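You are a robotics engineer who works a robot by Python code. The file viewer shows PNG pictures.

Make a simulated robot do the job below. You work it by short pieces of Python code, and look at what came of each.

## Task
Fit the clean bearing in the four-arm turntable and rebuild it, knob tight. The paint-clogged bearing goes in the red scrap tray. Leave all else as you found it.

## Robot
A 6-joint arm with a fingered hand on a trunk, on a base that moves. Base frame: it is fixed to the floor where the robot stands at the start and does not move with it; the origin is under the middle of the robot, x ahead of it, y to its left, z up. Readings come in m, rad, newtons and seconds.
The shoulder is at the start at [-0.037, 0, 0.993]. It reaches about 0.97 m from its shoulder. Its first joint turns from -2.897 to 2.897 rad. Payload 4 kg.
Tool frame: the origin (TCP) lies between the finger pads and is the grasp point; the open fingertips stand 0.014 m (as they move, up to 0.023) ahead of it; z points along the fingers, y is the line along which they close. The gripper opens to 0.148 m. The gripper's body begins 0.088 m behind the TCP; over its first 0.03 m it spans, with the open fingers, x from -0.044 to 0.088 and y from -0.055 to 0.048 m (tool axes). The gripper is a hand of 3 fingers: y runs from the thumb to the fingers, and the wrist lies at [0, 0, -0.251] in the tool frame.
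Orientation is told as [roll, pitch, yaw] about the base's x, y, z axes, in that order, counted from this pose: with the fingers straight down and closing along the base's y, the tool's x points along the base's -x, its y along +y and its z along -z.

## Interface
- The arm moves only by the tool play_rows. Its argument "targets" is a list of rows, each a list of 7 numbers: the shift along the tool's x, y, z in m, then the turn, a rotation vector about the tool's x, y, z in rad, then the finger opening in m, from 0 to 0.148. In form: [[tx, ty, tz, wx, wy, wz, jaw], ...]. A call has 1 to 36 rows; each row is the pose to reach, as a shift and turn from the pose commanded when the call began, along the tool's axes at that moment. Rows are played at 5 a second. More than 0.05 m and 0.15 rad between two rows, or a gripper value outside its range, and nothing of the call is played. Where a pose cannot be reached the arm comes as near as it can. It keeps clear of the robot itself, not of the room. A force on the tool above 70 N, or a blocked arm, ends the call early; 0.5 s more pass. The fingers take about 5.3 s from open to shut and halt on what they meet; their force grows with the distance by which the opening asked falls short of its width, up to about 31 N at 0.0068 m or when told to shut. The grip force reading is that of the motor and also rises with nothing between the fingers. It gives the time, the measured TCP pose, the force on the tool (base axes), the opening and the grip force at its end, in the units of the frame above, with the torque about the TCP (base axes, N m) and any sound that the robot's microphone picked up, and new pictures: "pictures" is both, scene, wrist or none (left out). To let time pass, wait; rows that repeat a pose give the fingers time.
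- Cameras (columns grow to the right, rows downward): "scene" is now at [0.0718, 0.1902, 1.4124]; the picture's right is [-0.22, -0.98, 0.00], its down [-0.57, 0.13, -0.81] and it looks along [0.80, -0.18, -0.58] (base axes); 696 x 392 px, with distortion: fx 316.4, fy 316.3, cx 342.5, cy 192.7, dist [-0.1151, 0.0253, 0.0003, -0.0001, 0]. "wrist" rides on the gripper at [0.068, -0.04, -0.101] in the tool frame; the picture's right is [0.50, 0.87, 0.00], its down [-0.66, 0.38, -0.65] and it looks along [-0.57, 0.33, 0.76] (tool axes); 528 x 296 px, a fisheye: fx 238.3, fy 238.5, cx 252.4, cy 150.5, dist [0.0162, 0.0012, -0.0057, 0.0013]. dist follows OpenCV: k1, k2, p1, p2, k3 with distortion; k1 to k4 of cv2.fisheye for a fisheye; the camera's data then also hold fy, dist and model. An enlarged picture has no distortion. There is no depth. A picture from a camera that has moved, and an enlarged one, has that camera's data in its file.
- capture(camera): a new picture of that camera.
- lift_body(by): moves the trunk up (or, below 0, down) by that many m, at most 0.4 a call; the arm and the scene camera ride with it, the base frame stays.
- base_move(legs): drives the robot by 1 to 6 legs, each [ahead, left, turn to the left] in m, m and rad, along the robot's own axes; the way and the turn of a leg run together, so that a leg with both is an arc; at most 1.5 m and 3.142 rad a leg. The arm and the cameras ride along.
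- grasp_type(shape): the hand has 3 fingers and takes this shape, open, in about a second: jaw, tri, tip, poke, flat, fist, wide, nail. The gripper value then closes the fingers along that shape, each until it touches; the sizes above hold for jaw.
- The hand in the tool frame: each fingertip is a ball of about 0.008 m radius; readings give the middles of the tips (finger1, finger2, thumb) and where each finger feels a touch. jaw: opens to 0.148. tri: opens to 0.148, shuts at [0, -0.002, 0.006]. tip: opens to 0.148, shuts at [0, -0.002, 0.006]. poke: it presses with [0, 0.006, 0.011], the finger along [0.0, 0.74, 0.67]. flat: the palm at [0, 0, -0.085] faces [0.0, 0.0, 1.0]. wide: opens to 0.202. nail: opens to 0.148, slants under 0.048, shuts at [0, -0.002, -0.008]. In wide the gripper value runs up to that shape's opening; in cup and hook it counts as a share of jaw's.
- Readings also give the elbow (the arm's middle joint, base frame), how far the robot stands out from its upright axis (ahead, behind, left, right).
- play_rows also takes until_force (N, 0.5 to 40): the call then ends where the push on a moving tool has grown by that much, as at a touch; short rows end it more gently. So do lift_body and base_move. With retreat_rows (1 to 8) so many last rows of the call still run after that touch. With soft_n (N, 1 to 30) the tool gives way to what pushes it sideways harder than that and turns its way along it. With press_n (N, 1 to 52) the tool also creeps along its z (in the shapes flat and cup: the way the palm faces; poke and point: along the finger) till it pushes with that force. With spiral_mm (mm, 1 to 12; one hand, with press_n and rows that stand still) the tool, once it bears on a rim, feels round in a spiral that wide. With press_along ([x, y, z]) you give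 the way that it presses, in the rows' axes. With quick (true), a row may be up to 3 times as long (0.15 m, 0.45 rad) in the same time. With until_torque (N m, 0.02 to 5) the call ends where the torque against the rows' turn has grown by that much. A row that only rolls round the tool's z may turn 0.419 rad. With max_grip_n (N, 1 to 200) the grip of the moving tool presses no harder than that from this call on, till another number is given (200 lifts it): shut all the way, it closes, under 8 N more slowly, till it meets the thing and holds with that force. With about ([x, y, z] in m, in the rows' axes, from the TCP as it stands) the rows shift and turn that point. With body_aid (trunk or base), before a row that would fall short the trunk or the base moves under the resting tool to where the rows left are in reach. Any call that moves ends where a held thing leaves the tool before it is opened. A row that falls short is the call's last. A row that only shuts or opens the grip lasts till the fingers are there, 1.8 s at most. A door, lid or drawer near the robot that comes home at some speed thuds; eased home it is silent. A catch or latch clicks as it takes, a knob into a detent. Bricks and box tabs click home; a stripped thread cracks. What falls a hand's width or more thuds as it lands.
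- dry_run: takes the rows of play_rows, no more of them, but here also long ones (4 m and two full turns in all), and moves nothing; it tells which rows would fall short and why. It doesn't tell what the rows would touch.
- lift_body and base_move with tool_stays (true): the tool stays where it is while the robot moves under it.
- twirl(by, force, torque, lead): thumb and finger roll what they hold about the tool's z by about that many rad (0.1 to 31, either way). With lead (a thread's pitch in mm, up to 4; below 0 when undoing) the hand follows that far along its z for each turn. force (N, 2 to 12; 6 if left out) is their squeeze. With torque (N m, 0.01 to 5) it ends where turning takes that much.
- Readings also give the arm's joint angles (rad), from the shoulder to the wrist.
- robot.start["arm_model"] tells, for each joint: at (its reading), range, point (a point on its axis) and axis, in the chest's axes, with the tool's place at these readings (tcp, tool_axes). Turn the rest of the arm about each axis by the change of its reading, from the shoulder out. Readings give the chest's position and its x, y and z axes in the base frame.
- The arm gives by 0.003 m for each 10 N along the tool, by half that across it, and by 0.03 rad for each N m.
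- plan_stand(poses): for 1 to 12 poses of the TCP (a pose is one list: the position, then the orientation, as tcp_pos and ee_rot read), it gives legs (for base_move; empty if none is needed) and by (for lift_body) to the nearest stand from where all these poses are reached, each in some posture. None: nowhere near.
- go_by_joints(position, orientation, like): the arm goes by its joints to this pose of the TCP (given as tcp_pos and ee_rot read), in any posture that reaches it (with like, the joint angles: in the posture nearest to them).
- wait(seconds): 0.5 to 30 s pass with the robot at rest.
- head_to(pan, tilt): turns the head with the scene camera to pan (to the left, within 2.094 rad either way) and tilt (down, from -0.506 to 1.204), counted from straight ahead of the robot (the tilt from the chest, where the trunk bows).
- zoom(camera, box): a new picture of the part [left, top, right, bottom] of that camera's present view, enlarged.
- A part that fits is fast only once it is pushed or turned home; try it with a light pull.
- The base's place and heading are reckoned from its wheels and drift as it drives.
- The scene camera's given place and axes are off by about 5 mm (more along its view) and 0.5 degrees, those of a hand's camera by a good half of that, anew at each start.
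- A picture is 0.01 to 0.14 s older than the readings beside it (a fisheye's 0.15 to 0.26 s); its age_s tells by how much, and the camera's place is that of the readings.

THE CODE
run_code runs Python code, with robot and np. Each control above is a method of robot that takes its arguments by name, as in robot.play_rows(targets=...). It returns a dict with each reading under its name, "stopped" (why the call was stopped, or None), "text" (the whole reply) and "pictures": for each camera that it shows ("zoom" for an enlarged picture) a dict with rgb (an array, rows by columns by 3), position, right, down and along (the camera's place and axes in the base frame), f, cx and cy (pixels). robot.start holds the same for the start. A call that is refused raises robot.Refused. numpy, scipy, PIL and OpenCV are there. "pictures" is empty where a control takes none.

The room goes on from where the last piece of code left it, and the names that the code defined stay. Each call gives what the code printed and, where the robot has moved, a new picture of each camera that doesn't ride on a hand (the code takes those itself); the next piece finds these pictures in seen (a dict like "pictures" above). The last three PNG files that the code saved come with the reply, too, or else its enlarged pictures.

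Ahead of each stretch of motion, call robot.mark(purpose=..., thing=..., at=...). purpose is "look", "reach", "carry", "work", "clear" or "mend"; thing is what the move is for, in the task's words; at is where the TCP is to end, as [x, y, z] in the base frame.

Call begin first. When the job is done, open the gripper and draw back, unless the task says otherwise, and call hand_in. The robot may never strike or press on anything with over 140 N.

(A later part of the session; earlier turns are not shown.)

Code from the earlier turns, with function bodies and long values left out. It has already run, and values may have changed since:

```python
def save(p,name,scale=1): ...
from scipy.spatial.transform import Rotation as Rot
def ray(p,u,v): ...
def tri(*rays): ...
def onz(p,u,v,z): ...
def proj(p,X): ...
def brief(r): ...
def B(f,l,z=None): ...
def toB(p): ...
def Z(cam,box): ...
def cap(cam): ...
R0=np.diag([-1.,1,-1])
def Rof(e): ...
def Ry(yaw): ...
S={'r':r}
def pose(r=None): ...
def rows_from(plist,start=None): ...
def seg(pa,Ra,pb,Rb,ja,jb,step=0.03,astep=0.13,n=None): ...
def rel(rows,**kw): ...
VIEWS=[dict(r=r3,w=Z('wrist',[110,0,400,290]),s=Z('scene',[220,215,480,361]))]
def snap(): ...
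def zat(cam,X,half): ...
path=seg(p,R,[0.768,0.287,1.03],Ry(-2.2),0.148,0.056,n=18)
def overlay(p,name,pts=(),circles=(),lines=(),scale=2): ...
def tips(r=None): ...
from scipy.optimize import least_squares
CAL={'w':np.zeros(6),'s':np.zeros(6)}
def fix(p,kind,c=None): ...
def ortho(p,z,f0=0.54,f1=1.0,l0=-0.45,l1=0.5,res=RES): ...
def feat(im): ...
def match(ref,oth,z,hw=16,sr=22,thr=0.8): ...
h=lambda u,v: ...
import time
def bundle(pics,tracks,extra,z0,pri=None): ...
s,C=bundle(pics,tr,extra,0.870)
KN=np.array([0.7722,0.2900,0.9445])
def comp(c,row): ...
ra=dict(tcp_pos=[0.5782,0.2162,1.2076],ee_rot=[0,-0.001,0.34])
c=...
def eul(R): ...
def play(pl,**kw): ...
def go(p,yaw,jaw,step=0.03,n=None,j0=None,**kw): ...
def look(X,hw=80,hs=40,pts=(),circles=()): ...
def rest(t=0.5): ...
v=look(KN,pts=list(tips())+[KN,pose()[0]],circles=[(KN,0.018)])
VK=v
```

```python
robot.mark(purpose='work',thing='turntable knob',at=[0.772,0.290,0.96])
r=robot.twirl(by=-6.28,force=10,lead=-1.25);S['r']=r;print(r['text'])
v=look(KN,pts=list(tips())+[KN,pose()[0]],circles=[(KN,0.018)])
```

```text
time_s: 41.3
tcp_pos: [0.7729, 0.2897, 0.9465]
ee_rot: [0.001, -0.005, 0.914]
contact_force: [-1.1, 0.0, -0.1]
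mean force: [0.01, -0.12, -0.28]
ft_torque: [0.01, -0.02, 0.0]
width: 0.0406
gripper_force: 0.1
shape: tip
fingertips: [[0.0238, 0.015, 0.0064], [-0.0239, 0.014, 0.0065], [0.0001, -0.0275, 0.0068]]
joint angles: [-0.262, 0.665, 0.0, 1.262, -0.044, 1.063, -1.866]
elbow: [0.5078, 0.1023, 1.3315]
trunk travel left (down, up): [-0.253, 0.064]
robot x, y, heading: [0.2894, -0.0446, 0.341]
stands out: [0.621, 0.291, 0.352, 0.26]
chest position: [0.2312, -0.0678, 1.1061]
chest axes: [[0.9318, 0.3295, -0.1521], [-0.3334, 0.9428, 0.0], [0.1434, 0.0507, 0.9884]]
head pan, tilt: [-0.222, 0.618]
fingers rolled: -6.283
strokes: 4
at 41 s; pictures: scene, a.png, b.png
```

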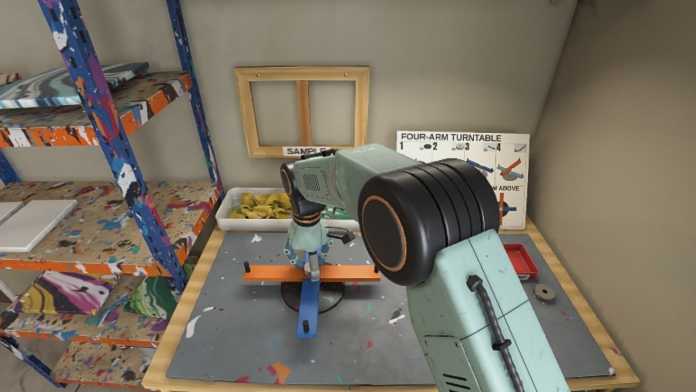

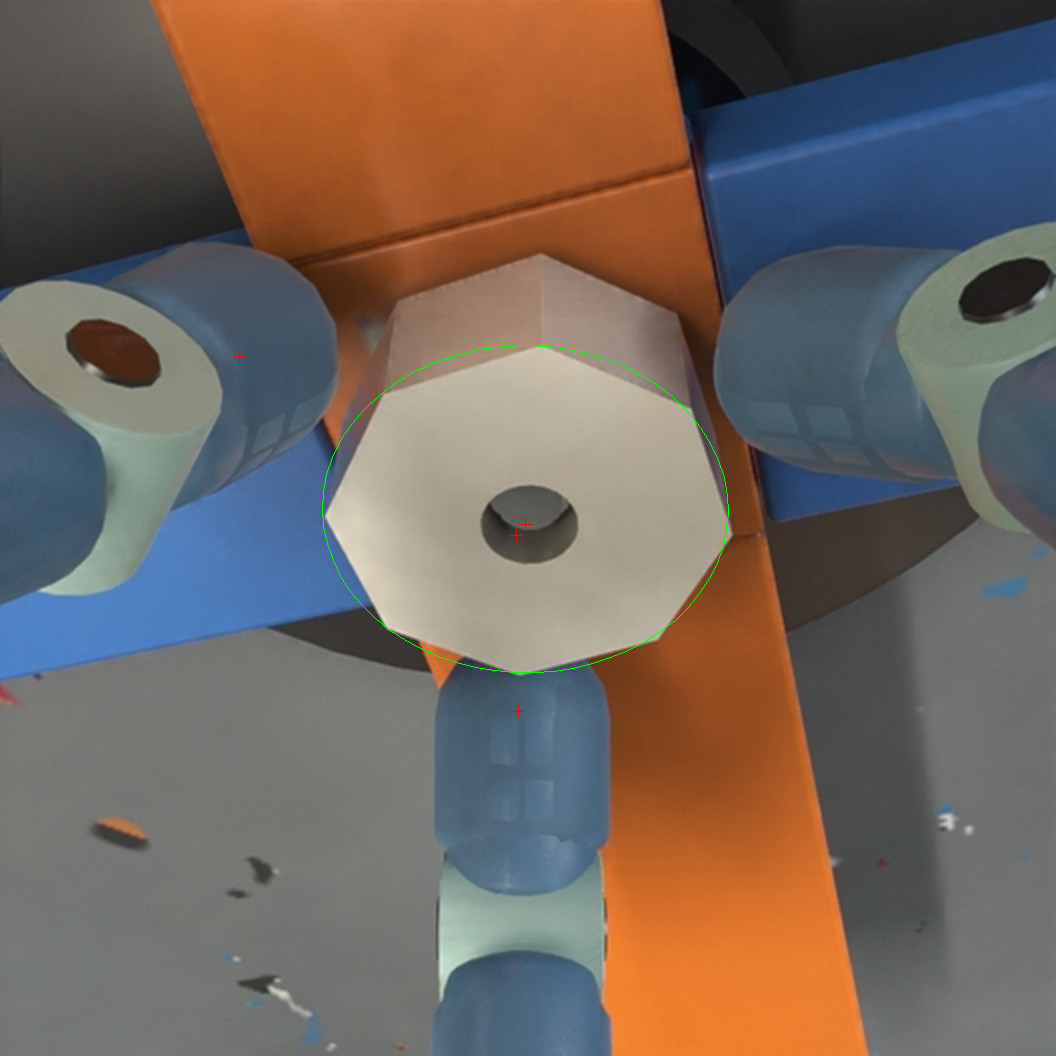

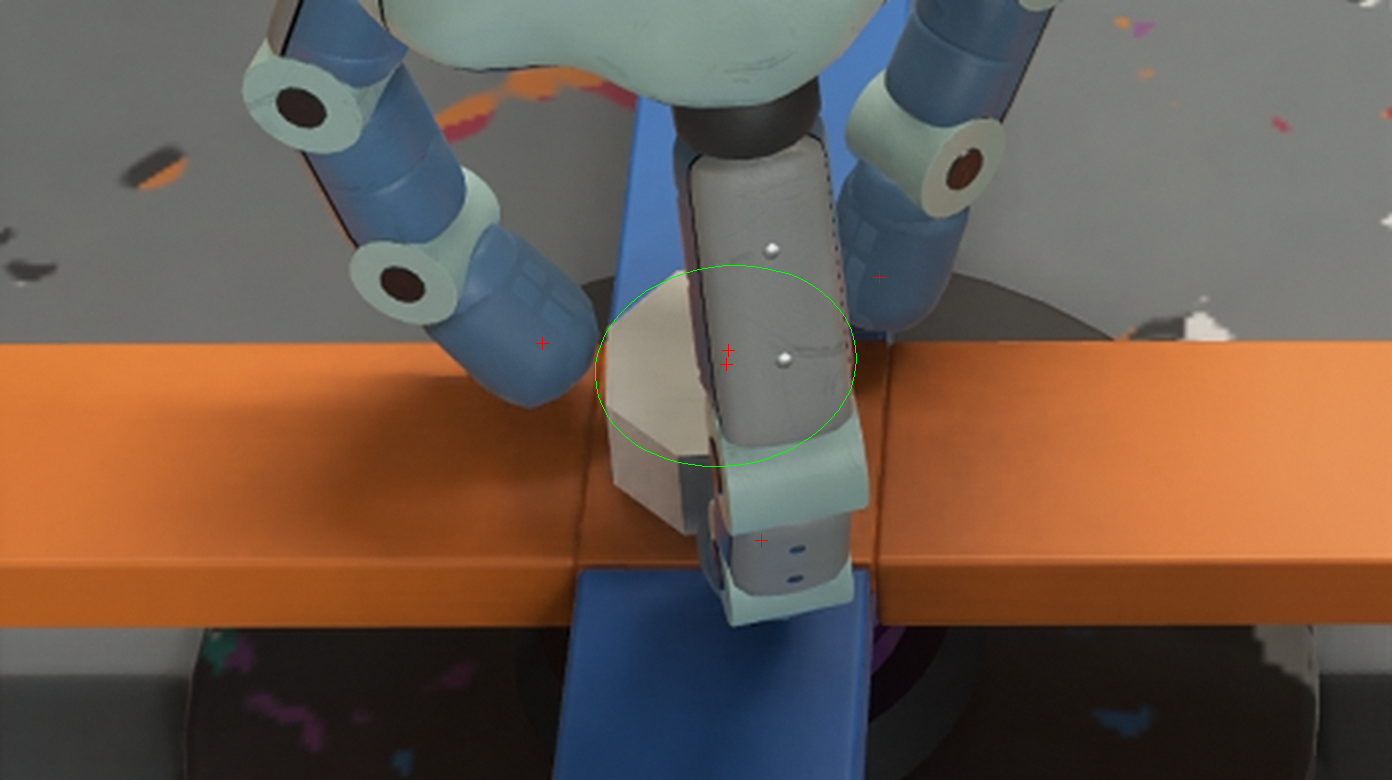

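```python
v['w']=Z('wrist',[110,0,400,290]);v['s']=Z('scene',[220,215,480,361]);VK2=v
t0=time.time()
r=robot.twirl(by=-31,force=8,lead=-1.25);S['r']=r;print(r['text']);print(time.time()-t0)
v=look(KN,pts=list(tips())+[KN,pose()[0]],circles=[(KN,0.018)])
```

```text
time_s: 91.0
tcp_pos: [0.7707, 0.289, 0.9531]
ee_rot: [0.009, 0.003, 1.609]
contact_force: [0.7, 0.2, 0.5]
ft_torque: [-0.02, 0.01, 0.01]
width: 0.0293
gripper_force: 7.6
shape: tip
fingertips: [[0.0193, 0.0127, 0.0063], [-0.0196, 0.0117, 0.0056], [0.0002, -0.0222, 0.0062]]
touch: [[0.0144, 0.0081, 0.0061], [-0.0153, 0.0087, 0.0054], [-0.0002, -0.0171, 0.006]]
joint angles: [-0.262, 0.665, 0.0, 1.243, -0.042, 1.096, -2.56]
elbow: [0.5078, 0.1023, 1.3315]
trunk travel left (down, up): [-0.253, 0.064]
robot x, y, heading: [0.2894, -0.0446, 0.341]
stands out: [0.634, 0.291, 0.352, 0.26]
chest position: [0.2312, -0.0678, 1.1061]
chest axes: [[0.9318, 0.3295, -0.1521], [-0.3334, 0.9428, 0.0], [0.1434, 0.0507, 0.9884]]
head pan, tilt: [-0.222, 0.618]
fingers rolled: -13.265
strokes: 5
stopped: it has come off its thread and is still held
83.65749478340149
at 91 s; pictures: scene, a.png, b.png
```

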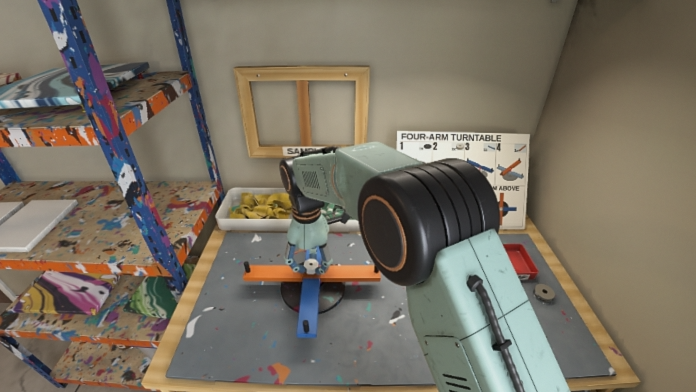

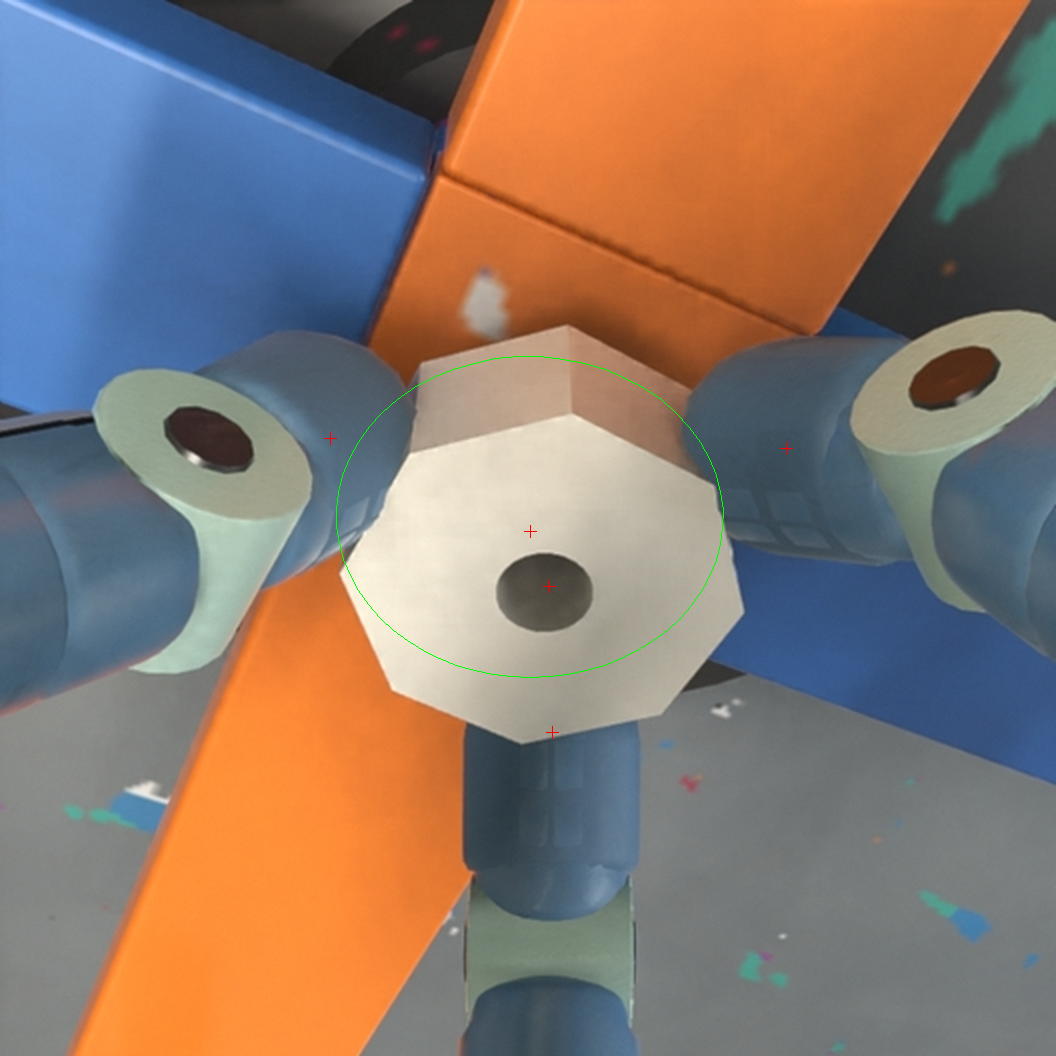

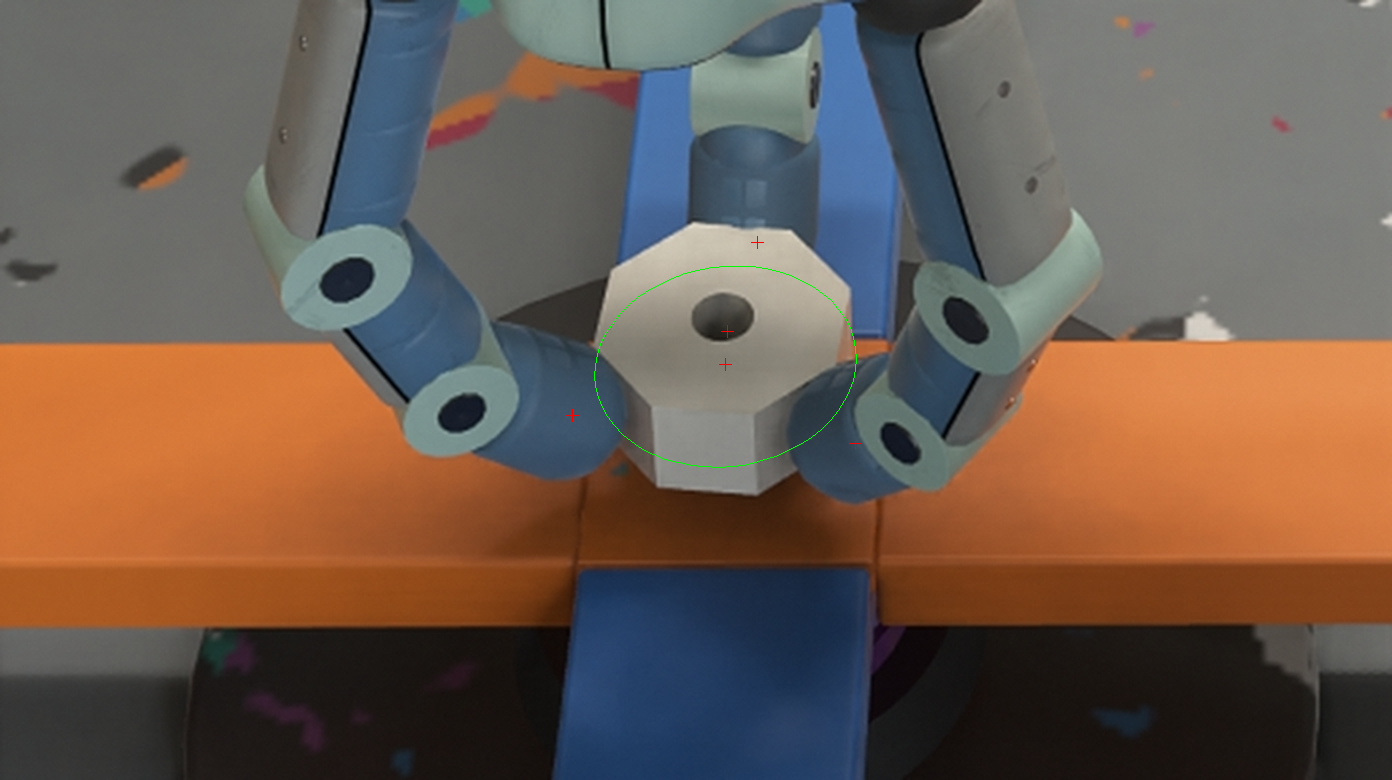

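```python
v['w']=Z('wrist',[110,0,400,290]);v['s']=Z('scene',[220,215,480,361]);VK3=v
S['c']=pose()
def smooth(way,yaw0,yaw1,j0,j1,step=0.03,rad=0.03,ys=(0,1),js=(0,1),vs=0.012,ve=0.012):
    # polyline with rounded corners, eased speed; yaw and jaw ramp over shares of the way
    way=[np.array(w,float) for w in way];P=[way[0]]
    for a,b,c in zip(way,way[1:],way[2:]):
        d=min(rad,np.linalg.norm(b-a)*0.5,np.linalg.norm(c-b)*0.5)
        s=b+(a-b)/np.linalg.norm(a-b)*d;e=b+(c-b)/np.linalg.norm(c-b)*d
        P+=[(1-t)**2*s+2*t*(1-t)*b+t*t*e for t in np.linspace(0,1,12)]
    P=np.array(P+[way[-1]]);L=np.r_[0,np.cumsum(np.linalg.norm(np.diff(P,axis=0),axis=1))];T=L[-1]
    sy=0.135*(ys[1]-ys[0])*T/max(abs(yaw1-yaw0),1e-6)
    g=np.linspace(0,T,600)
    sp=np.minimum(step,np.minimum(vs+0.45*g,ve+0.45*(T-g)))
    sp=np.where((g>ys[0]*T-step)&(g<ys[1]*T+step),np.minimum(sp,sy),sp)
    tt=np.r_[0,np.cumsum(np.diff(g)/sp[1:])];n=int(np.ceil(tt[-1]))
    out=[]
    for i in range(1,n+1):
        s=np.interp(tt[-1]*i/n,tt,g);u=s/T
        out.append((np.array([np.interp(s,L,P[:,k]) for k in range(3)]),Ry(np.interp(u,ys,[yaw0,yaw1])),np.interp(u,js,[j0,j1])))
    return out
KP=B(0.66,0.07,0.885);print(KP)
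p=S['c'][0]
pl=smooth([p,[p[0]+0.001,p[1]+0.0005,1.0],[KP[0],KP[1],0.985],[KP[0],KP[1],0.897]],1.609,0.9,0,0,ys=(0.15,0.8),vs=0.006,ve=0.01)
print(len(pl),robot.dry_run(targets=rows_from(pl,S['c']))['text'])
robot.mark(purpose='carry',thing='turntable knob',at=KP.tolist())
r=play(pl,max_grip_n=8)
if not r['stopped']:
    r=go([KP[0],KP[1],0.879],0.9,0,step=0.002,until_force=2.5)
v=look(pose()[0],pts=list(tips()))
```

```text
[0.6476 0.1453 0.885 ]
13 every row is in reach
fingertips at the last pose, as now bent (base frame): [[0.627, 0.138, 0.891], [0.651, 0.168, 0.892], [0.666, 0.132, 0.891]]
{'stopped': 'stopped in row 5: the held thing left the tool; the commanded pose is now the measured one', 'time_s': 92.3, 'tcp_pos': [0.7538, 0.2673, 0.9964], 'ee_rot': [0.0, -0.003, 1.532], 'contact_force': [-0.1, -0.3, -0.5], 'ft_torque': [-0.01, -0.02, -0.01], 'width': 0.0069, 'gripper_force': 0.0, 'joint angles': [-0.255, 0.532, 0.0, 1.354, -0.044, 1.107, -2.491], 'fingertips': [[0.0097, 0.0059, 0.0056], [-0.0111, 0.0064, 0.0054], [-0.0003, -0.0115, 0.0054]]}

{"joints allow a turn about the tool's z of": [5.411, -0.524], 'stopped in row 5': 'the held thing left the tool; the commanded pose is now the measured one'}
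at 92 s; pictures: scene, a.png, b.png
```

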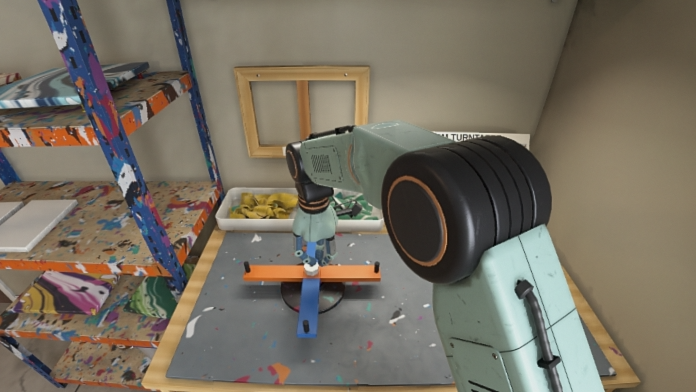

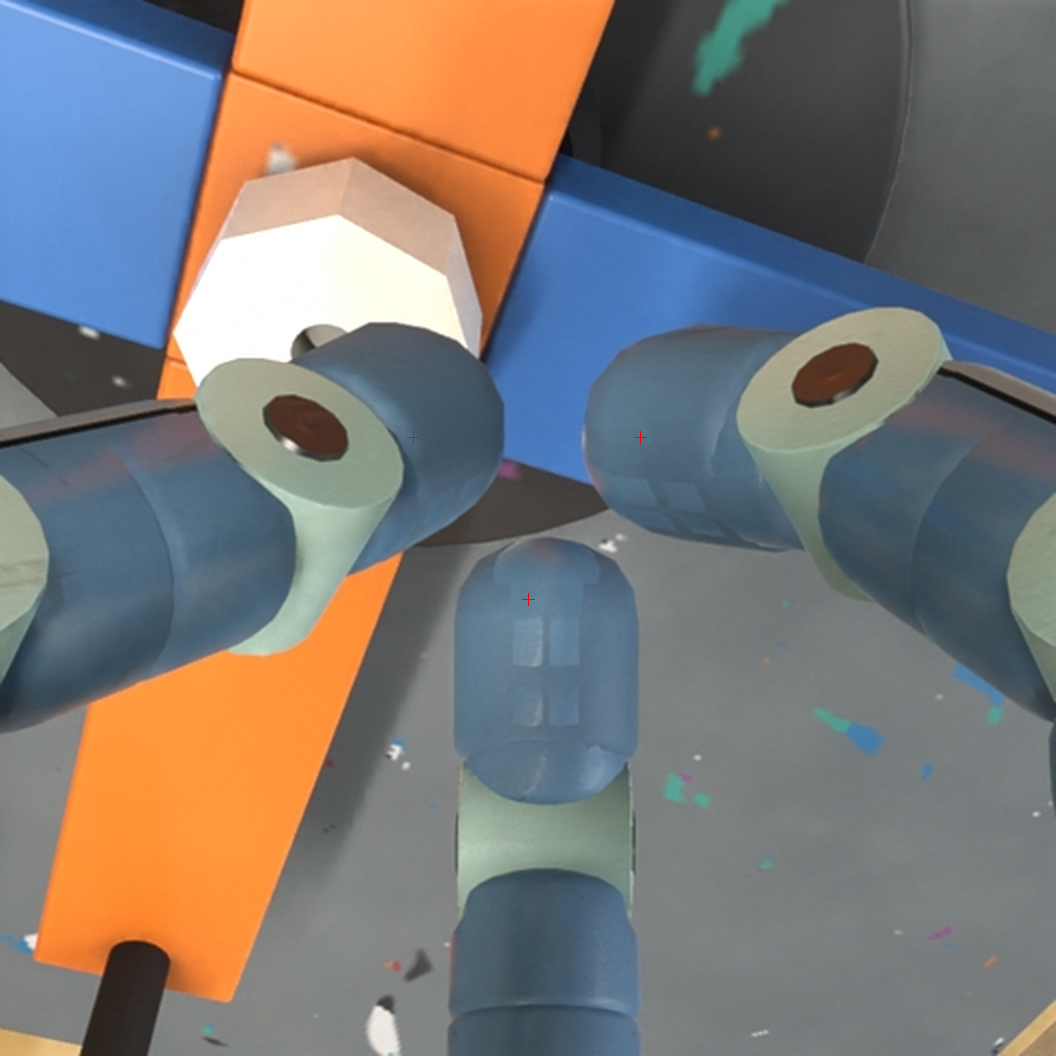

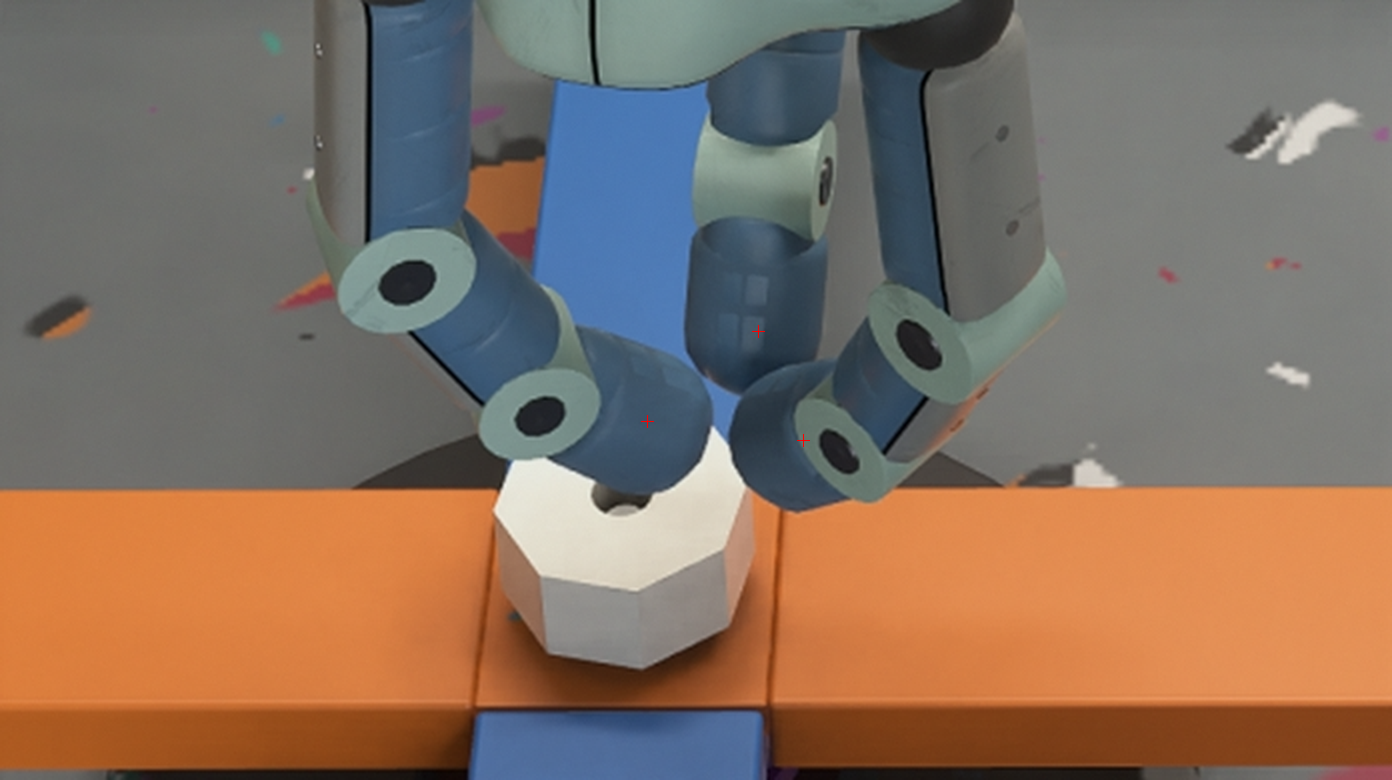

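```python
def fit_oct(obs,x0,R=0.0178,H=0.016):
    # obs: (pic,(u,v),level) ; each point is matched to the nearest corner
    def corners(x,lev):
        a=x[5]+np.arange(8)*np.pi/4
        P=np.stack([R*np.cos(a),R*np.sin(a),-H*lev+0*a],1) if lev>=0 else np.zeros((1,3))
        return x[:3]+Rot.from_rotvec([x[3],x[4],0]).apply(P)
    def res(x):
        r=[]
        for p,uv,lev in obs:
            d=proj(p,corners(x,lev))-np.array(h(*uv));r+=list(d[np.argmin((d**2).sum(1))])
        return r
    best=min((least_squares(res,np.r_[x0,0,0,a],x_scale=[.001]*3+[.03]*3) for a in np.arange(0,.78,.2)),key=lambda s:s.cost)
    return best.x,np.sqrt(2*best.cost/len(best.fun))
a,b=VK3['fw'],VK3['fs']
obs=[(a,uv,0) for uv in [(572,413),(715,486),(744,611),(661,714),(524,743),(392,689),(340,573),(411,453)]]+[(a,(568,324),1),(a,(421,362),1),(a,(544.5,592),-1)]
obs+=[(b,uv,0) for uv in [(693,223),(790,230),(850,289),(755,412),(653,405),(611,269)]]+[(b,(658,487),1),(b,(757,494),1),(b,(722.5,316.5),-1)]
print('held',fit_oct(obs,[.772,.29,.953]),VK3['r']['tcp_pos'])
a,b=VK['fw'],VK['fs']
obs=[(a,uv,0) for uv in [(476,337),(642,361),(727,471),(691,593),(570,655),(428,638),(334,547),(346,420)]]+[(a,(482,246),1),(a,(630,268),1),(a,(526.5,510),-1)]
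obs+=[(b,uv,0) for uv in [(738,266),(826,294),(858,365),(815,437),(719,464),(628,437),(599,365),(645,294)]]+[(b,(724,545),1),(b,(637,516),1),(b,(728,364),-1)]
print('tight',fit_oct(obs,[.772,.29,.945]))
a,b=v['fw'],v['fs']
obs=[(b,uv,0) for uv in [(496,511),(541,574),(637,590),(723,549)]]+[(b,(548,653),1),(b,(642,668),1),(b,(728,627),1)]
for zz in (0.946,0.947,0.948): print([onz(b,*h(*o[1]),zz) for o in obs[:4]])
print(VK3['r']['text'])
zz=zat('scene',KN,18);save(zz,'a.png',2)
```

```text
held (array([0.7714, 0.2891, 0.9547, 0.0265, 0.0116, 0.4371]), np.float64(1.441482966910618)) [0.7707, 0.289, 0.9531]
tight (array([ 0.7726,  0.2901,  0.9438, -0.0099,  0.0039,  0.9164]), np.float64(1.0567336483221565))
[array([0.7689, 0.307 , 0.946 ]), array([0.7586, 0.2983, 0.946 ]), array([0.7575, 0.2846, 0.946 ]), array([0.7662, 0.2742, 0.946 ])]
[array([0.768 , 0.3067, 0.947 ]), array([0.7578, 0.2981, 0.947 ]), array([0.7567, 0.2844, 0.947 ]), array([0.7653, 0.274 , 0.947 ])]
[array([0.7672, 0.3065, 0.948 ]), array([0.7569, 0.2978, 0.948 ]), array([0.7558, 0.2841, 0.948 ]), array([0.7645, 0.2738, 0.948 ])]
time_s: 91.0
tcp_pos: [0.7707, 0.289, 0.9531]
ee_rot: [0.009, 0.003, 1.609]
contact_force: [0.7, 0.2, 0.5]
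ft_torque: [-0.02, 0.01, 0.01]
width: 0.0293
gripper_force: 7.6
shape: tip
fingertips: [[0.0193, 0.0127, 0.0063], [-0.0196, 0.0117, 0.0056], [0.0002, -0.0222, 0.0062]]
touch: [[0.0144, 0.0081, 0.0061], [-0.0153, 0.0087, 0.0054], [-0.0002, -0.0171, 0.006]]
joint angles: [-0.262, 0.665, 0.0, 1.243, -0.042, 1.096, -2.56]
elbow: [0.5078, 0.1023, 1.3315]
trunk travel left (down, up): [-0.253, 0.064]
robot x, y, heading: [0.2894, -0.0446, 0.341]
stands out: [0.634, 0.291, 0.352, 0.26]
chest position: [0.2312, -0.0678, 1.1061]
chest axes: [[0.9318, 0.3295, -0.1521], [-0.3334, 0.9428, 0.0], [0.1434, 0.0507, 0.9884]]
head pan, tilt: [-0.222, 0.618]
fingers rolled: -13.265
strokes: 5
stopped: it has come off its thread and is still held
at 92 s; pictures: a.png
```

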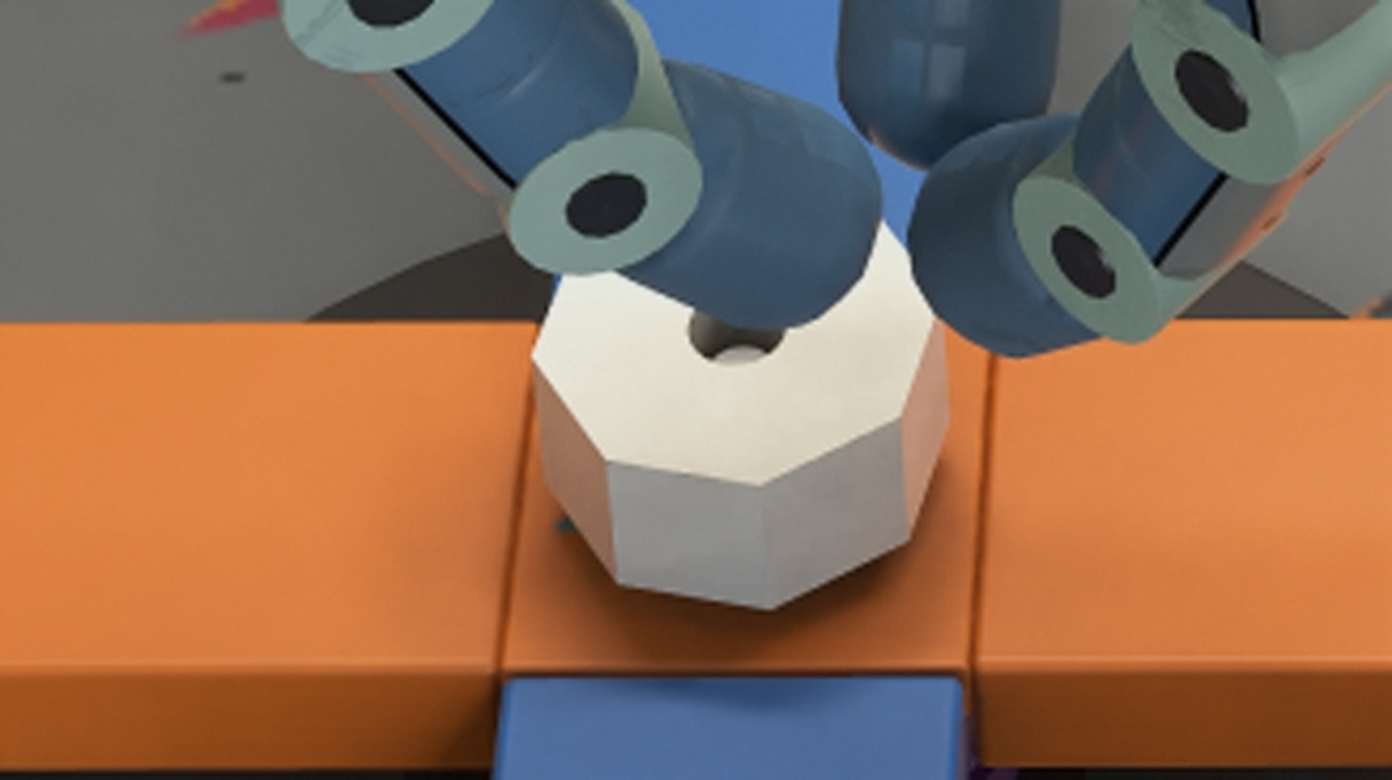

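```python
AX=np.array([0.7724,0.2900])
def A(z): return np.array([AX[0],AX[1],z])
robot.mark(purpose='mend',thing='turntable knob',at=A(0.9465).tolist())
p,R=S['c']
pl=seg(p,R,A(0.970),Ry(0.97),0.007,0.052,n=9)+seg(A(0.970),Ry(0.97),A(0.947),Ry(0.97),0.052,0.052,n=3)
r=play(pl)
def grip(j=0,n=1,**kw):
    return play([(*S['c'],j)]*n,**kw)
if not r['stopped']: r=grip(0,1,max_grip_n=12)
v=look(pose()[0],pts=list(tips())+[pose()[0]])
```

```text
{'stopped': None, 'time_s': 95.2, 'tcp_pos': [0.7726, 0.2918, 0.9475], 'ee_rot': [-0.001, 0.004, 0.973], 'contact_force': [0.0, 0.0, 0.0], 'ft_torque': [-0.04, -0.04, 0.02], 'width': 0.0519, 'gripper_force': 0.0, 'joint angles': [-0.267, 0.667, 0.0, 1.257, -0.049, 1.073, -1.916], 'fingertips': [[0.0292, 0.0171, 0.0058], [-0.0305, 0.0178, 0.006], [0.0003, -0.0338, 0.006]]}
{"joints allow a turn about the tool's z of": [4.887, -1.047]}
{'stopped': None, 'time_s': 97.0, 'tcp_pos': [0.7721, 0.2917, 0.9471], 'ee_rot': [-0.001, 0.004, 0.973], 'contact_force': [-0.4, -0.1, -0.5], 'ft_torque': [0.01, 0.03, 0.0], 'width': 0.0319, 'gripper_force': 8.3, 'joint angles': [-0.267, 0.667, 0.0, 1.258, -0.049, 1.073, -1.916], 'fingertips': [[0.0197, 0.0105, 0.006], [-0.0178, 0.0099, 0.0056], [0.0003, -0.0253, 0.0048]]}
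{'mean force': [-0.15, 0.01, 0.08], 'touch': [[0.0148, 0.0089, 0.0066], [-0.013, 0.007, 0.0065], [-0.0023, -0.0188, 0.0046]], "joints allow a turn about the tool's z of": [4.887, -1.047]}
at 97 s; pictures: scene, a.png, b.png
```

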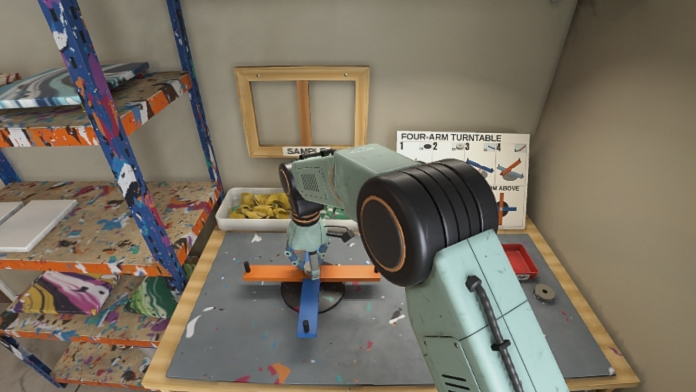

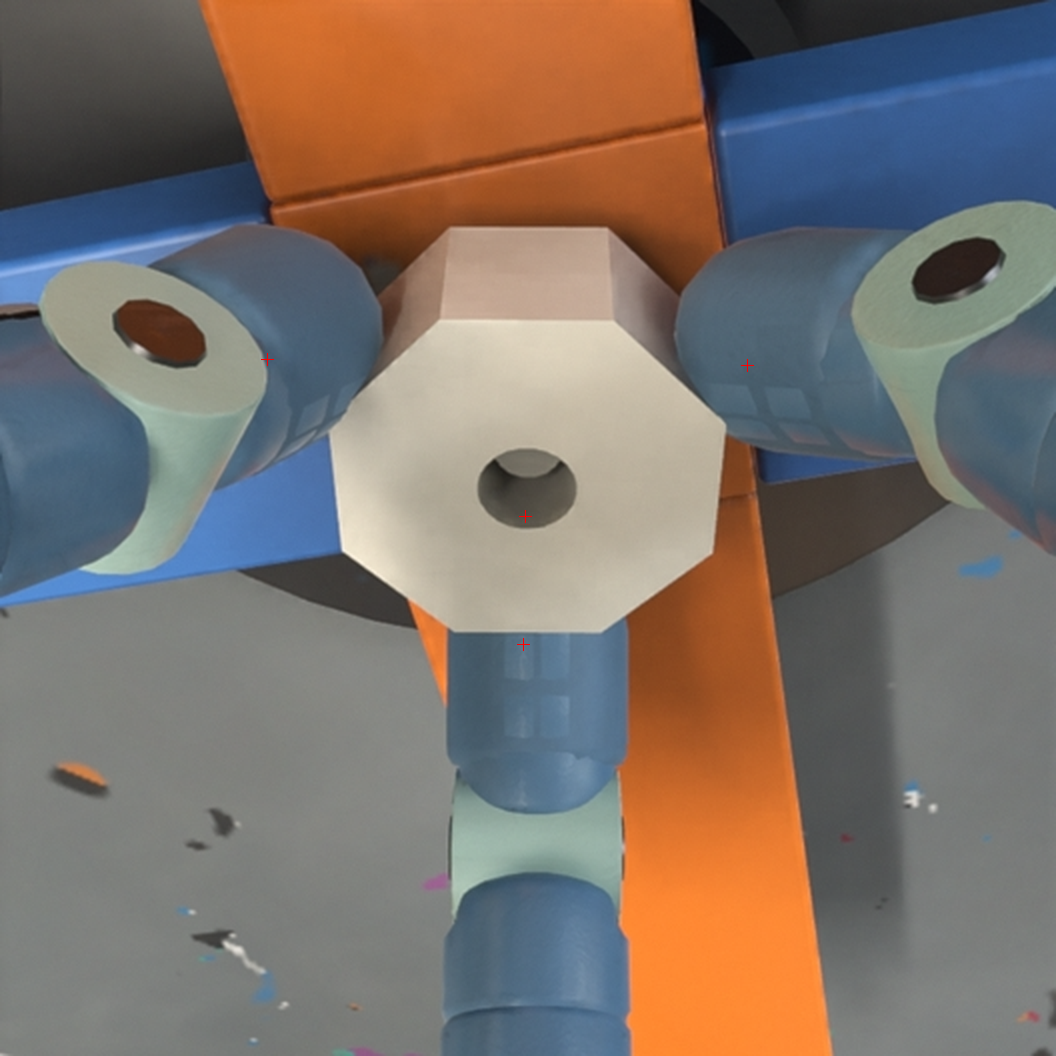

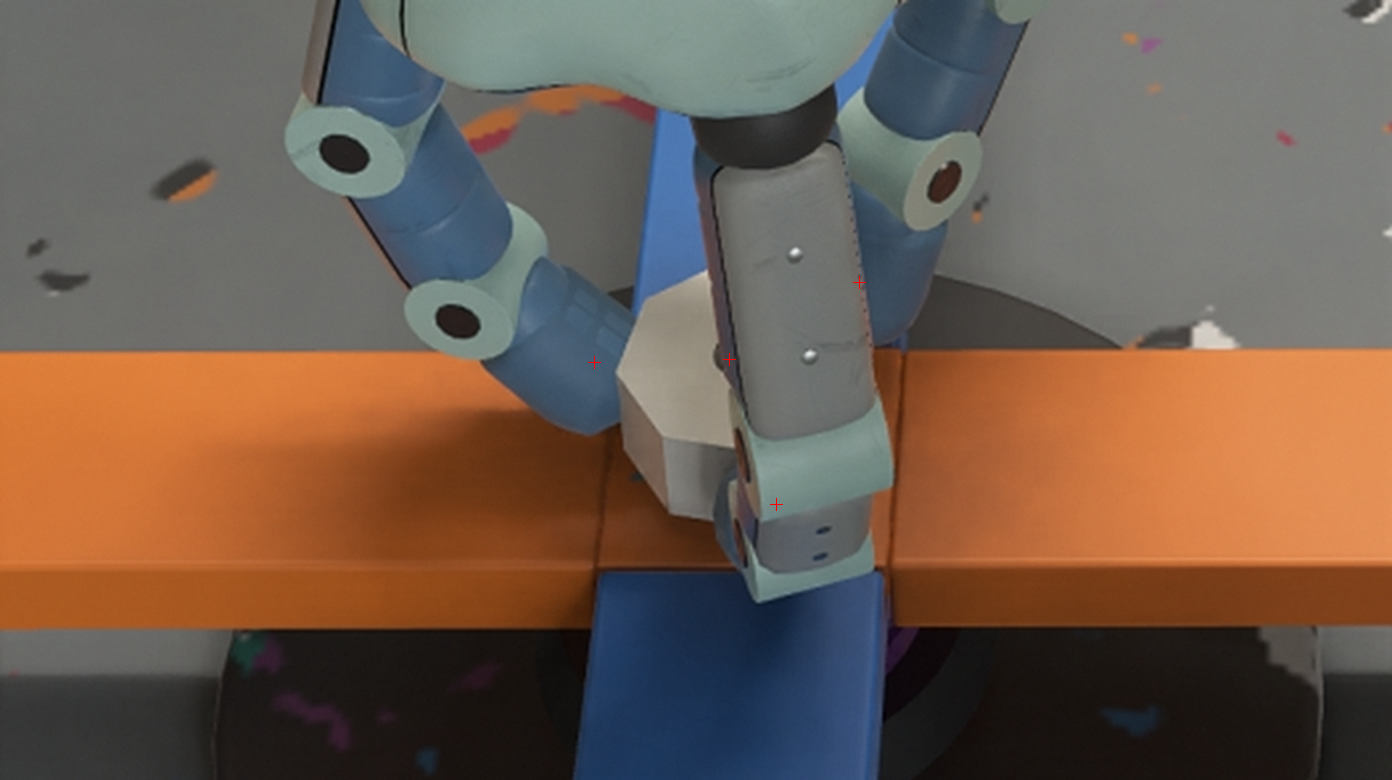

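```python
robot.mark(purpose='carry',thing='turntable knob',at=KP.tolist())
r=go(A(0.972),0.97,0,step=0.004,until_force=4)
v=look(pose()[0]-[0,0,.012],pts=list(tips())+[pose()[0]])
```

```text
{'stopped': "stopped in row 3: the force on the tool changed by as much as was asked; the commanded pose now lies on the row's line, as far along as the tool got", 'time_s': 98.0, 'tcp_pos': [0.7701, 0.2901, 0.9495], 'ee_rot': [-0.001, 0.003, 0.973], 'contact_force': [0.7, -0.6, 0.3], 'ft_torque': [0.02, 0.02, -0.03], 'width': 0.0312, 'gripper_force': 9.1, 'joint angles': [-0.267, 0.665, 0.0, 1.257, -0.049, 1.075, -1.916], 'fingertips': [[0.0196, 0.0114, 0.0059], [-0.0178, 0.0099, 0.0056], [0.0, -0.0245, 0.0058]]}

{'touch': [[0.0143, 0.0089, 0.0061], [-0.0128, 0.0063, 0.0056], [-0.0026, -0.0186, 0.0058]], "joints allow a turn about the tool's z of": [4.887, -1.047], 'stopped in row 3': "the force on the tool changed by as much as was asked; the commanded pose now lies on the row's line, as far along as the tool got"}
at 98 s; pictures: scene, a.png, b.png
```

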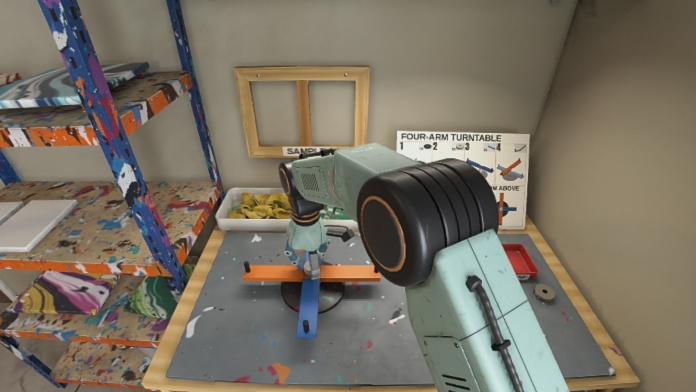

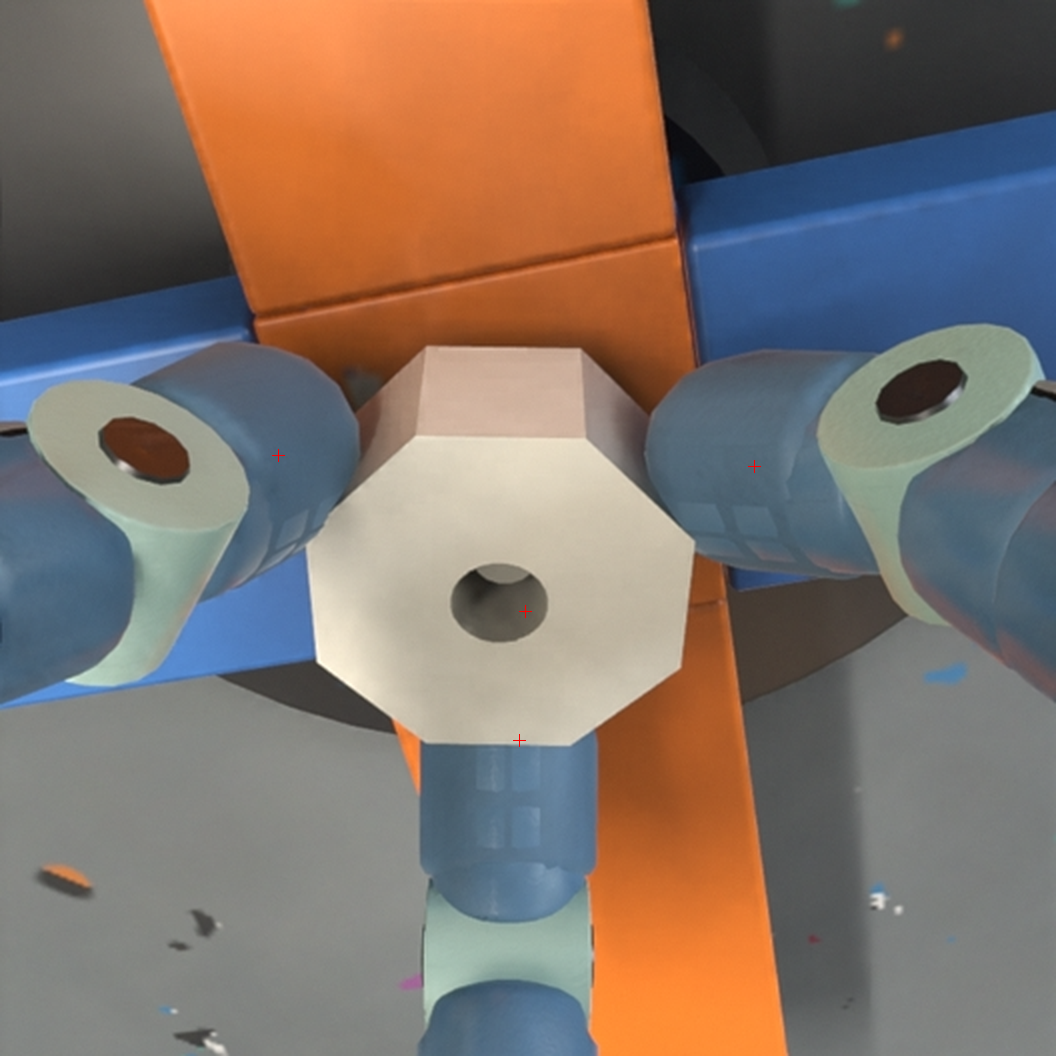

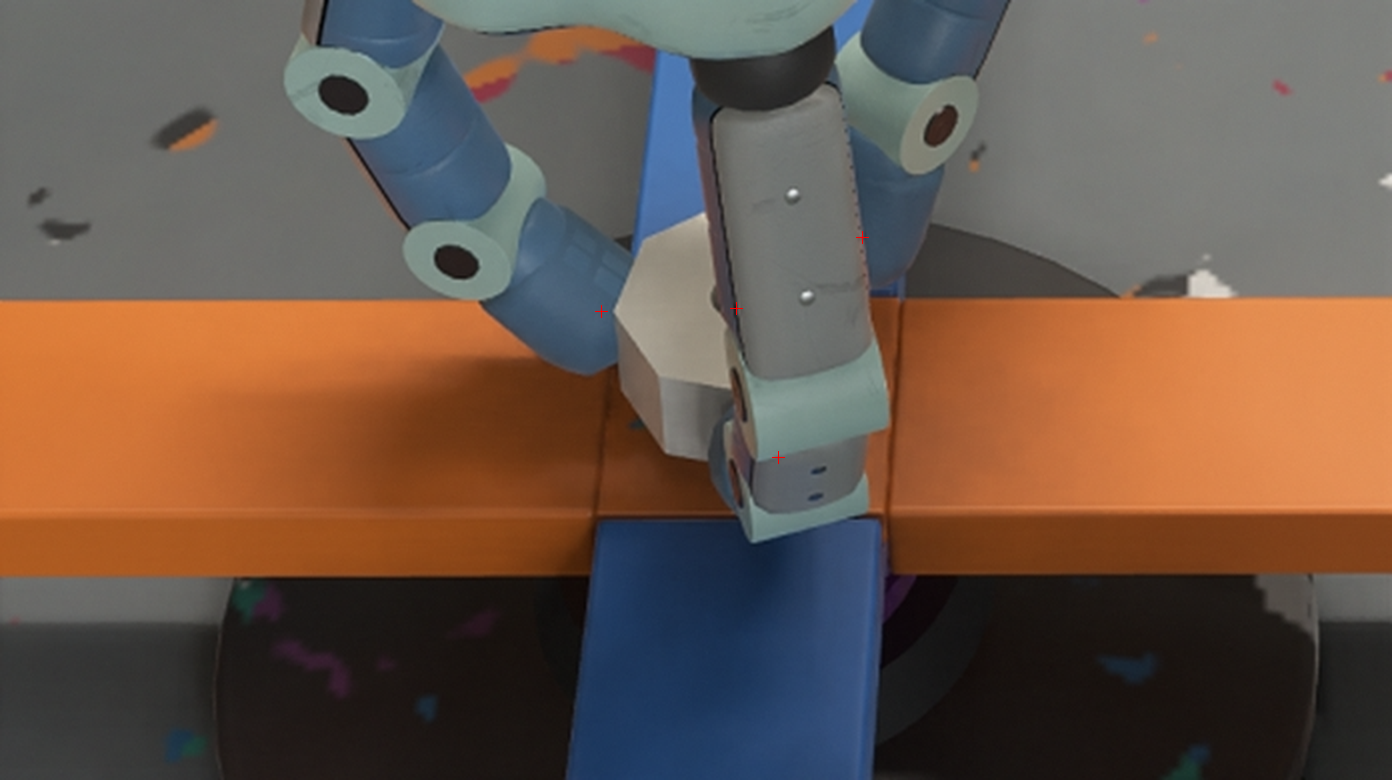

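```python
S['c']=(A(0.9495),Ry(0.97))
r=go(A(0.972),1.35,0,n=7,until_force=7)
v=look(pose()[0]-[0,0,.012],pts=list(tips())+[pose()[0]])
```

```text
{'stopped': None, 'time_s': 100.0, 'tcp_pos': [0.7713, 0.2894, 0.9697], 'ee_rot': [-0.002, 0.002, 1.349], 'contact_force': [-0.3, 1.2, -0.3], 'ft_torque': [0.01, -0.01, -0.01], 'width': 0.0311, 'gripper_force': 8.9, 'joint angles': [-0.267, 0.639, 0.0, 1.239, -0.047, 1.117, -2.295], 'fingertips': [[0.0196, 0.0114, 0.0059], [-0.0178, 0.0099, 0.0056], [0.0, -0.0245, 0.0058]]}
{'touch': [[0.0141, 0.01, 0.0059], [-0.0131, 0.008, 0.0057], [-0.0022, -0.019, 0.0056]], "joints allow a turn about the tool's z of": [5.236, -0.698]}
at 100 s; pictures: scene, a.png, b.png
```

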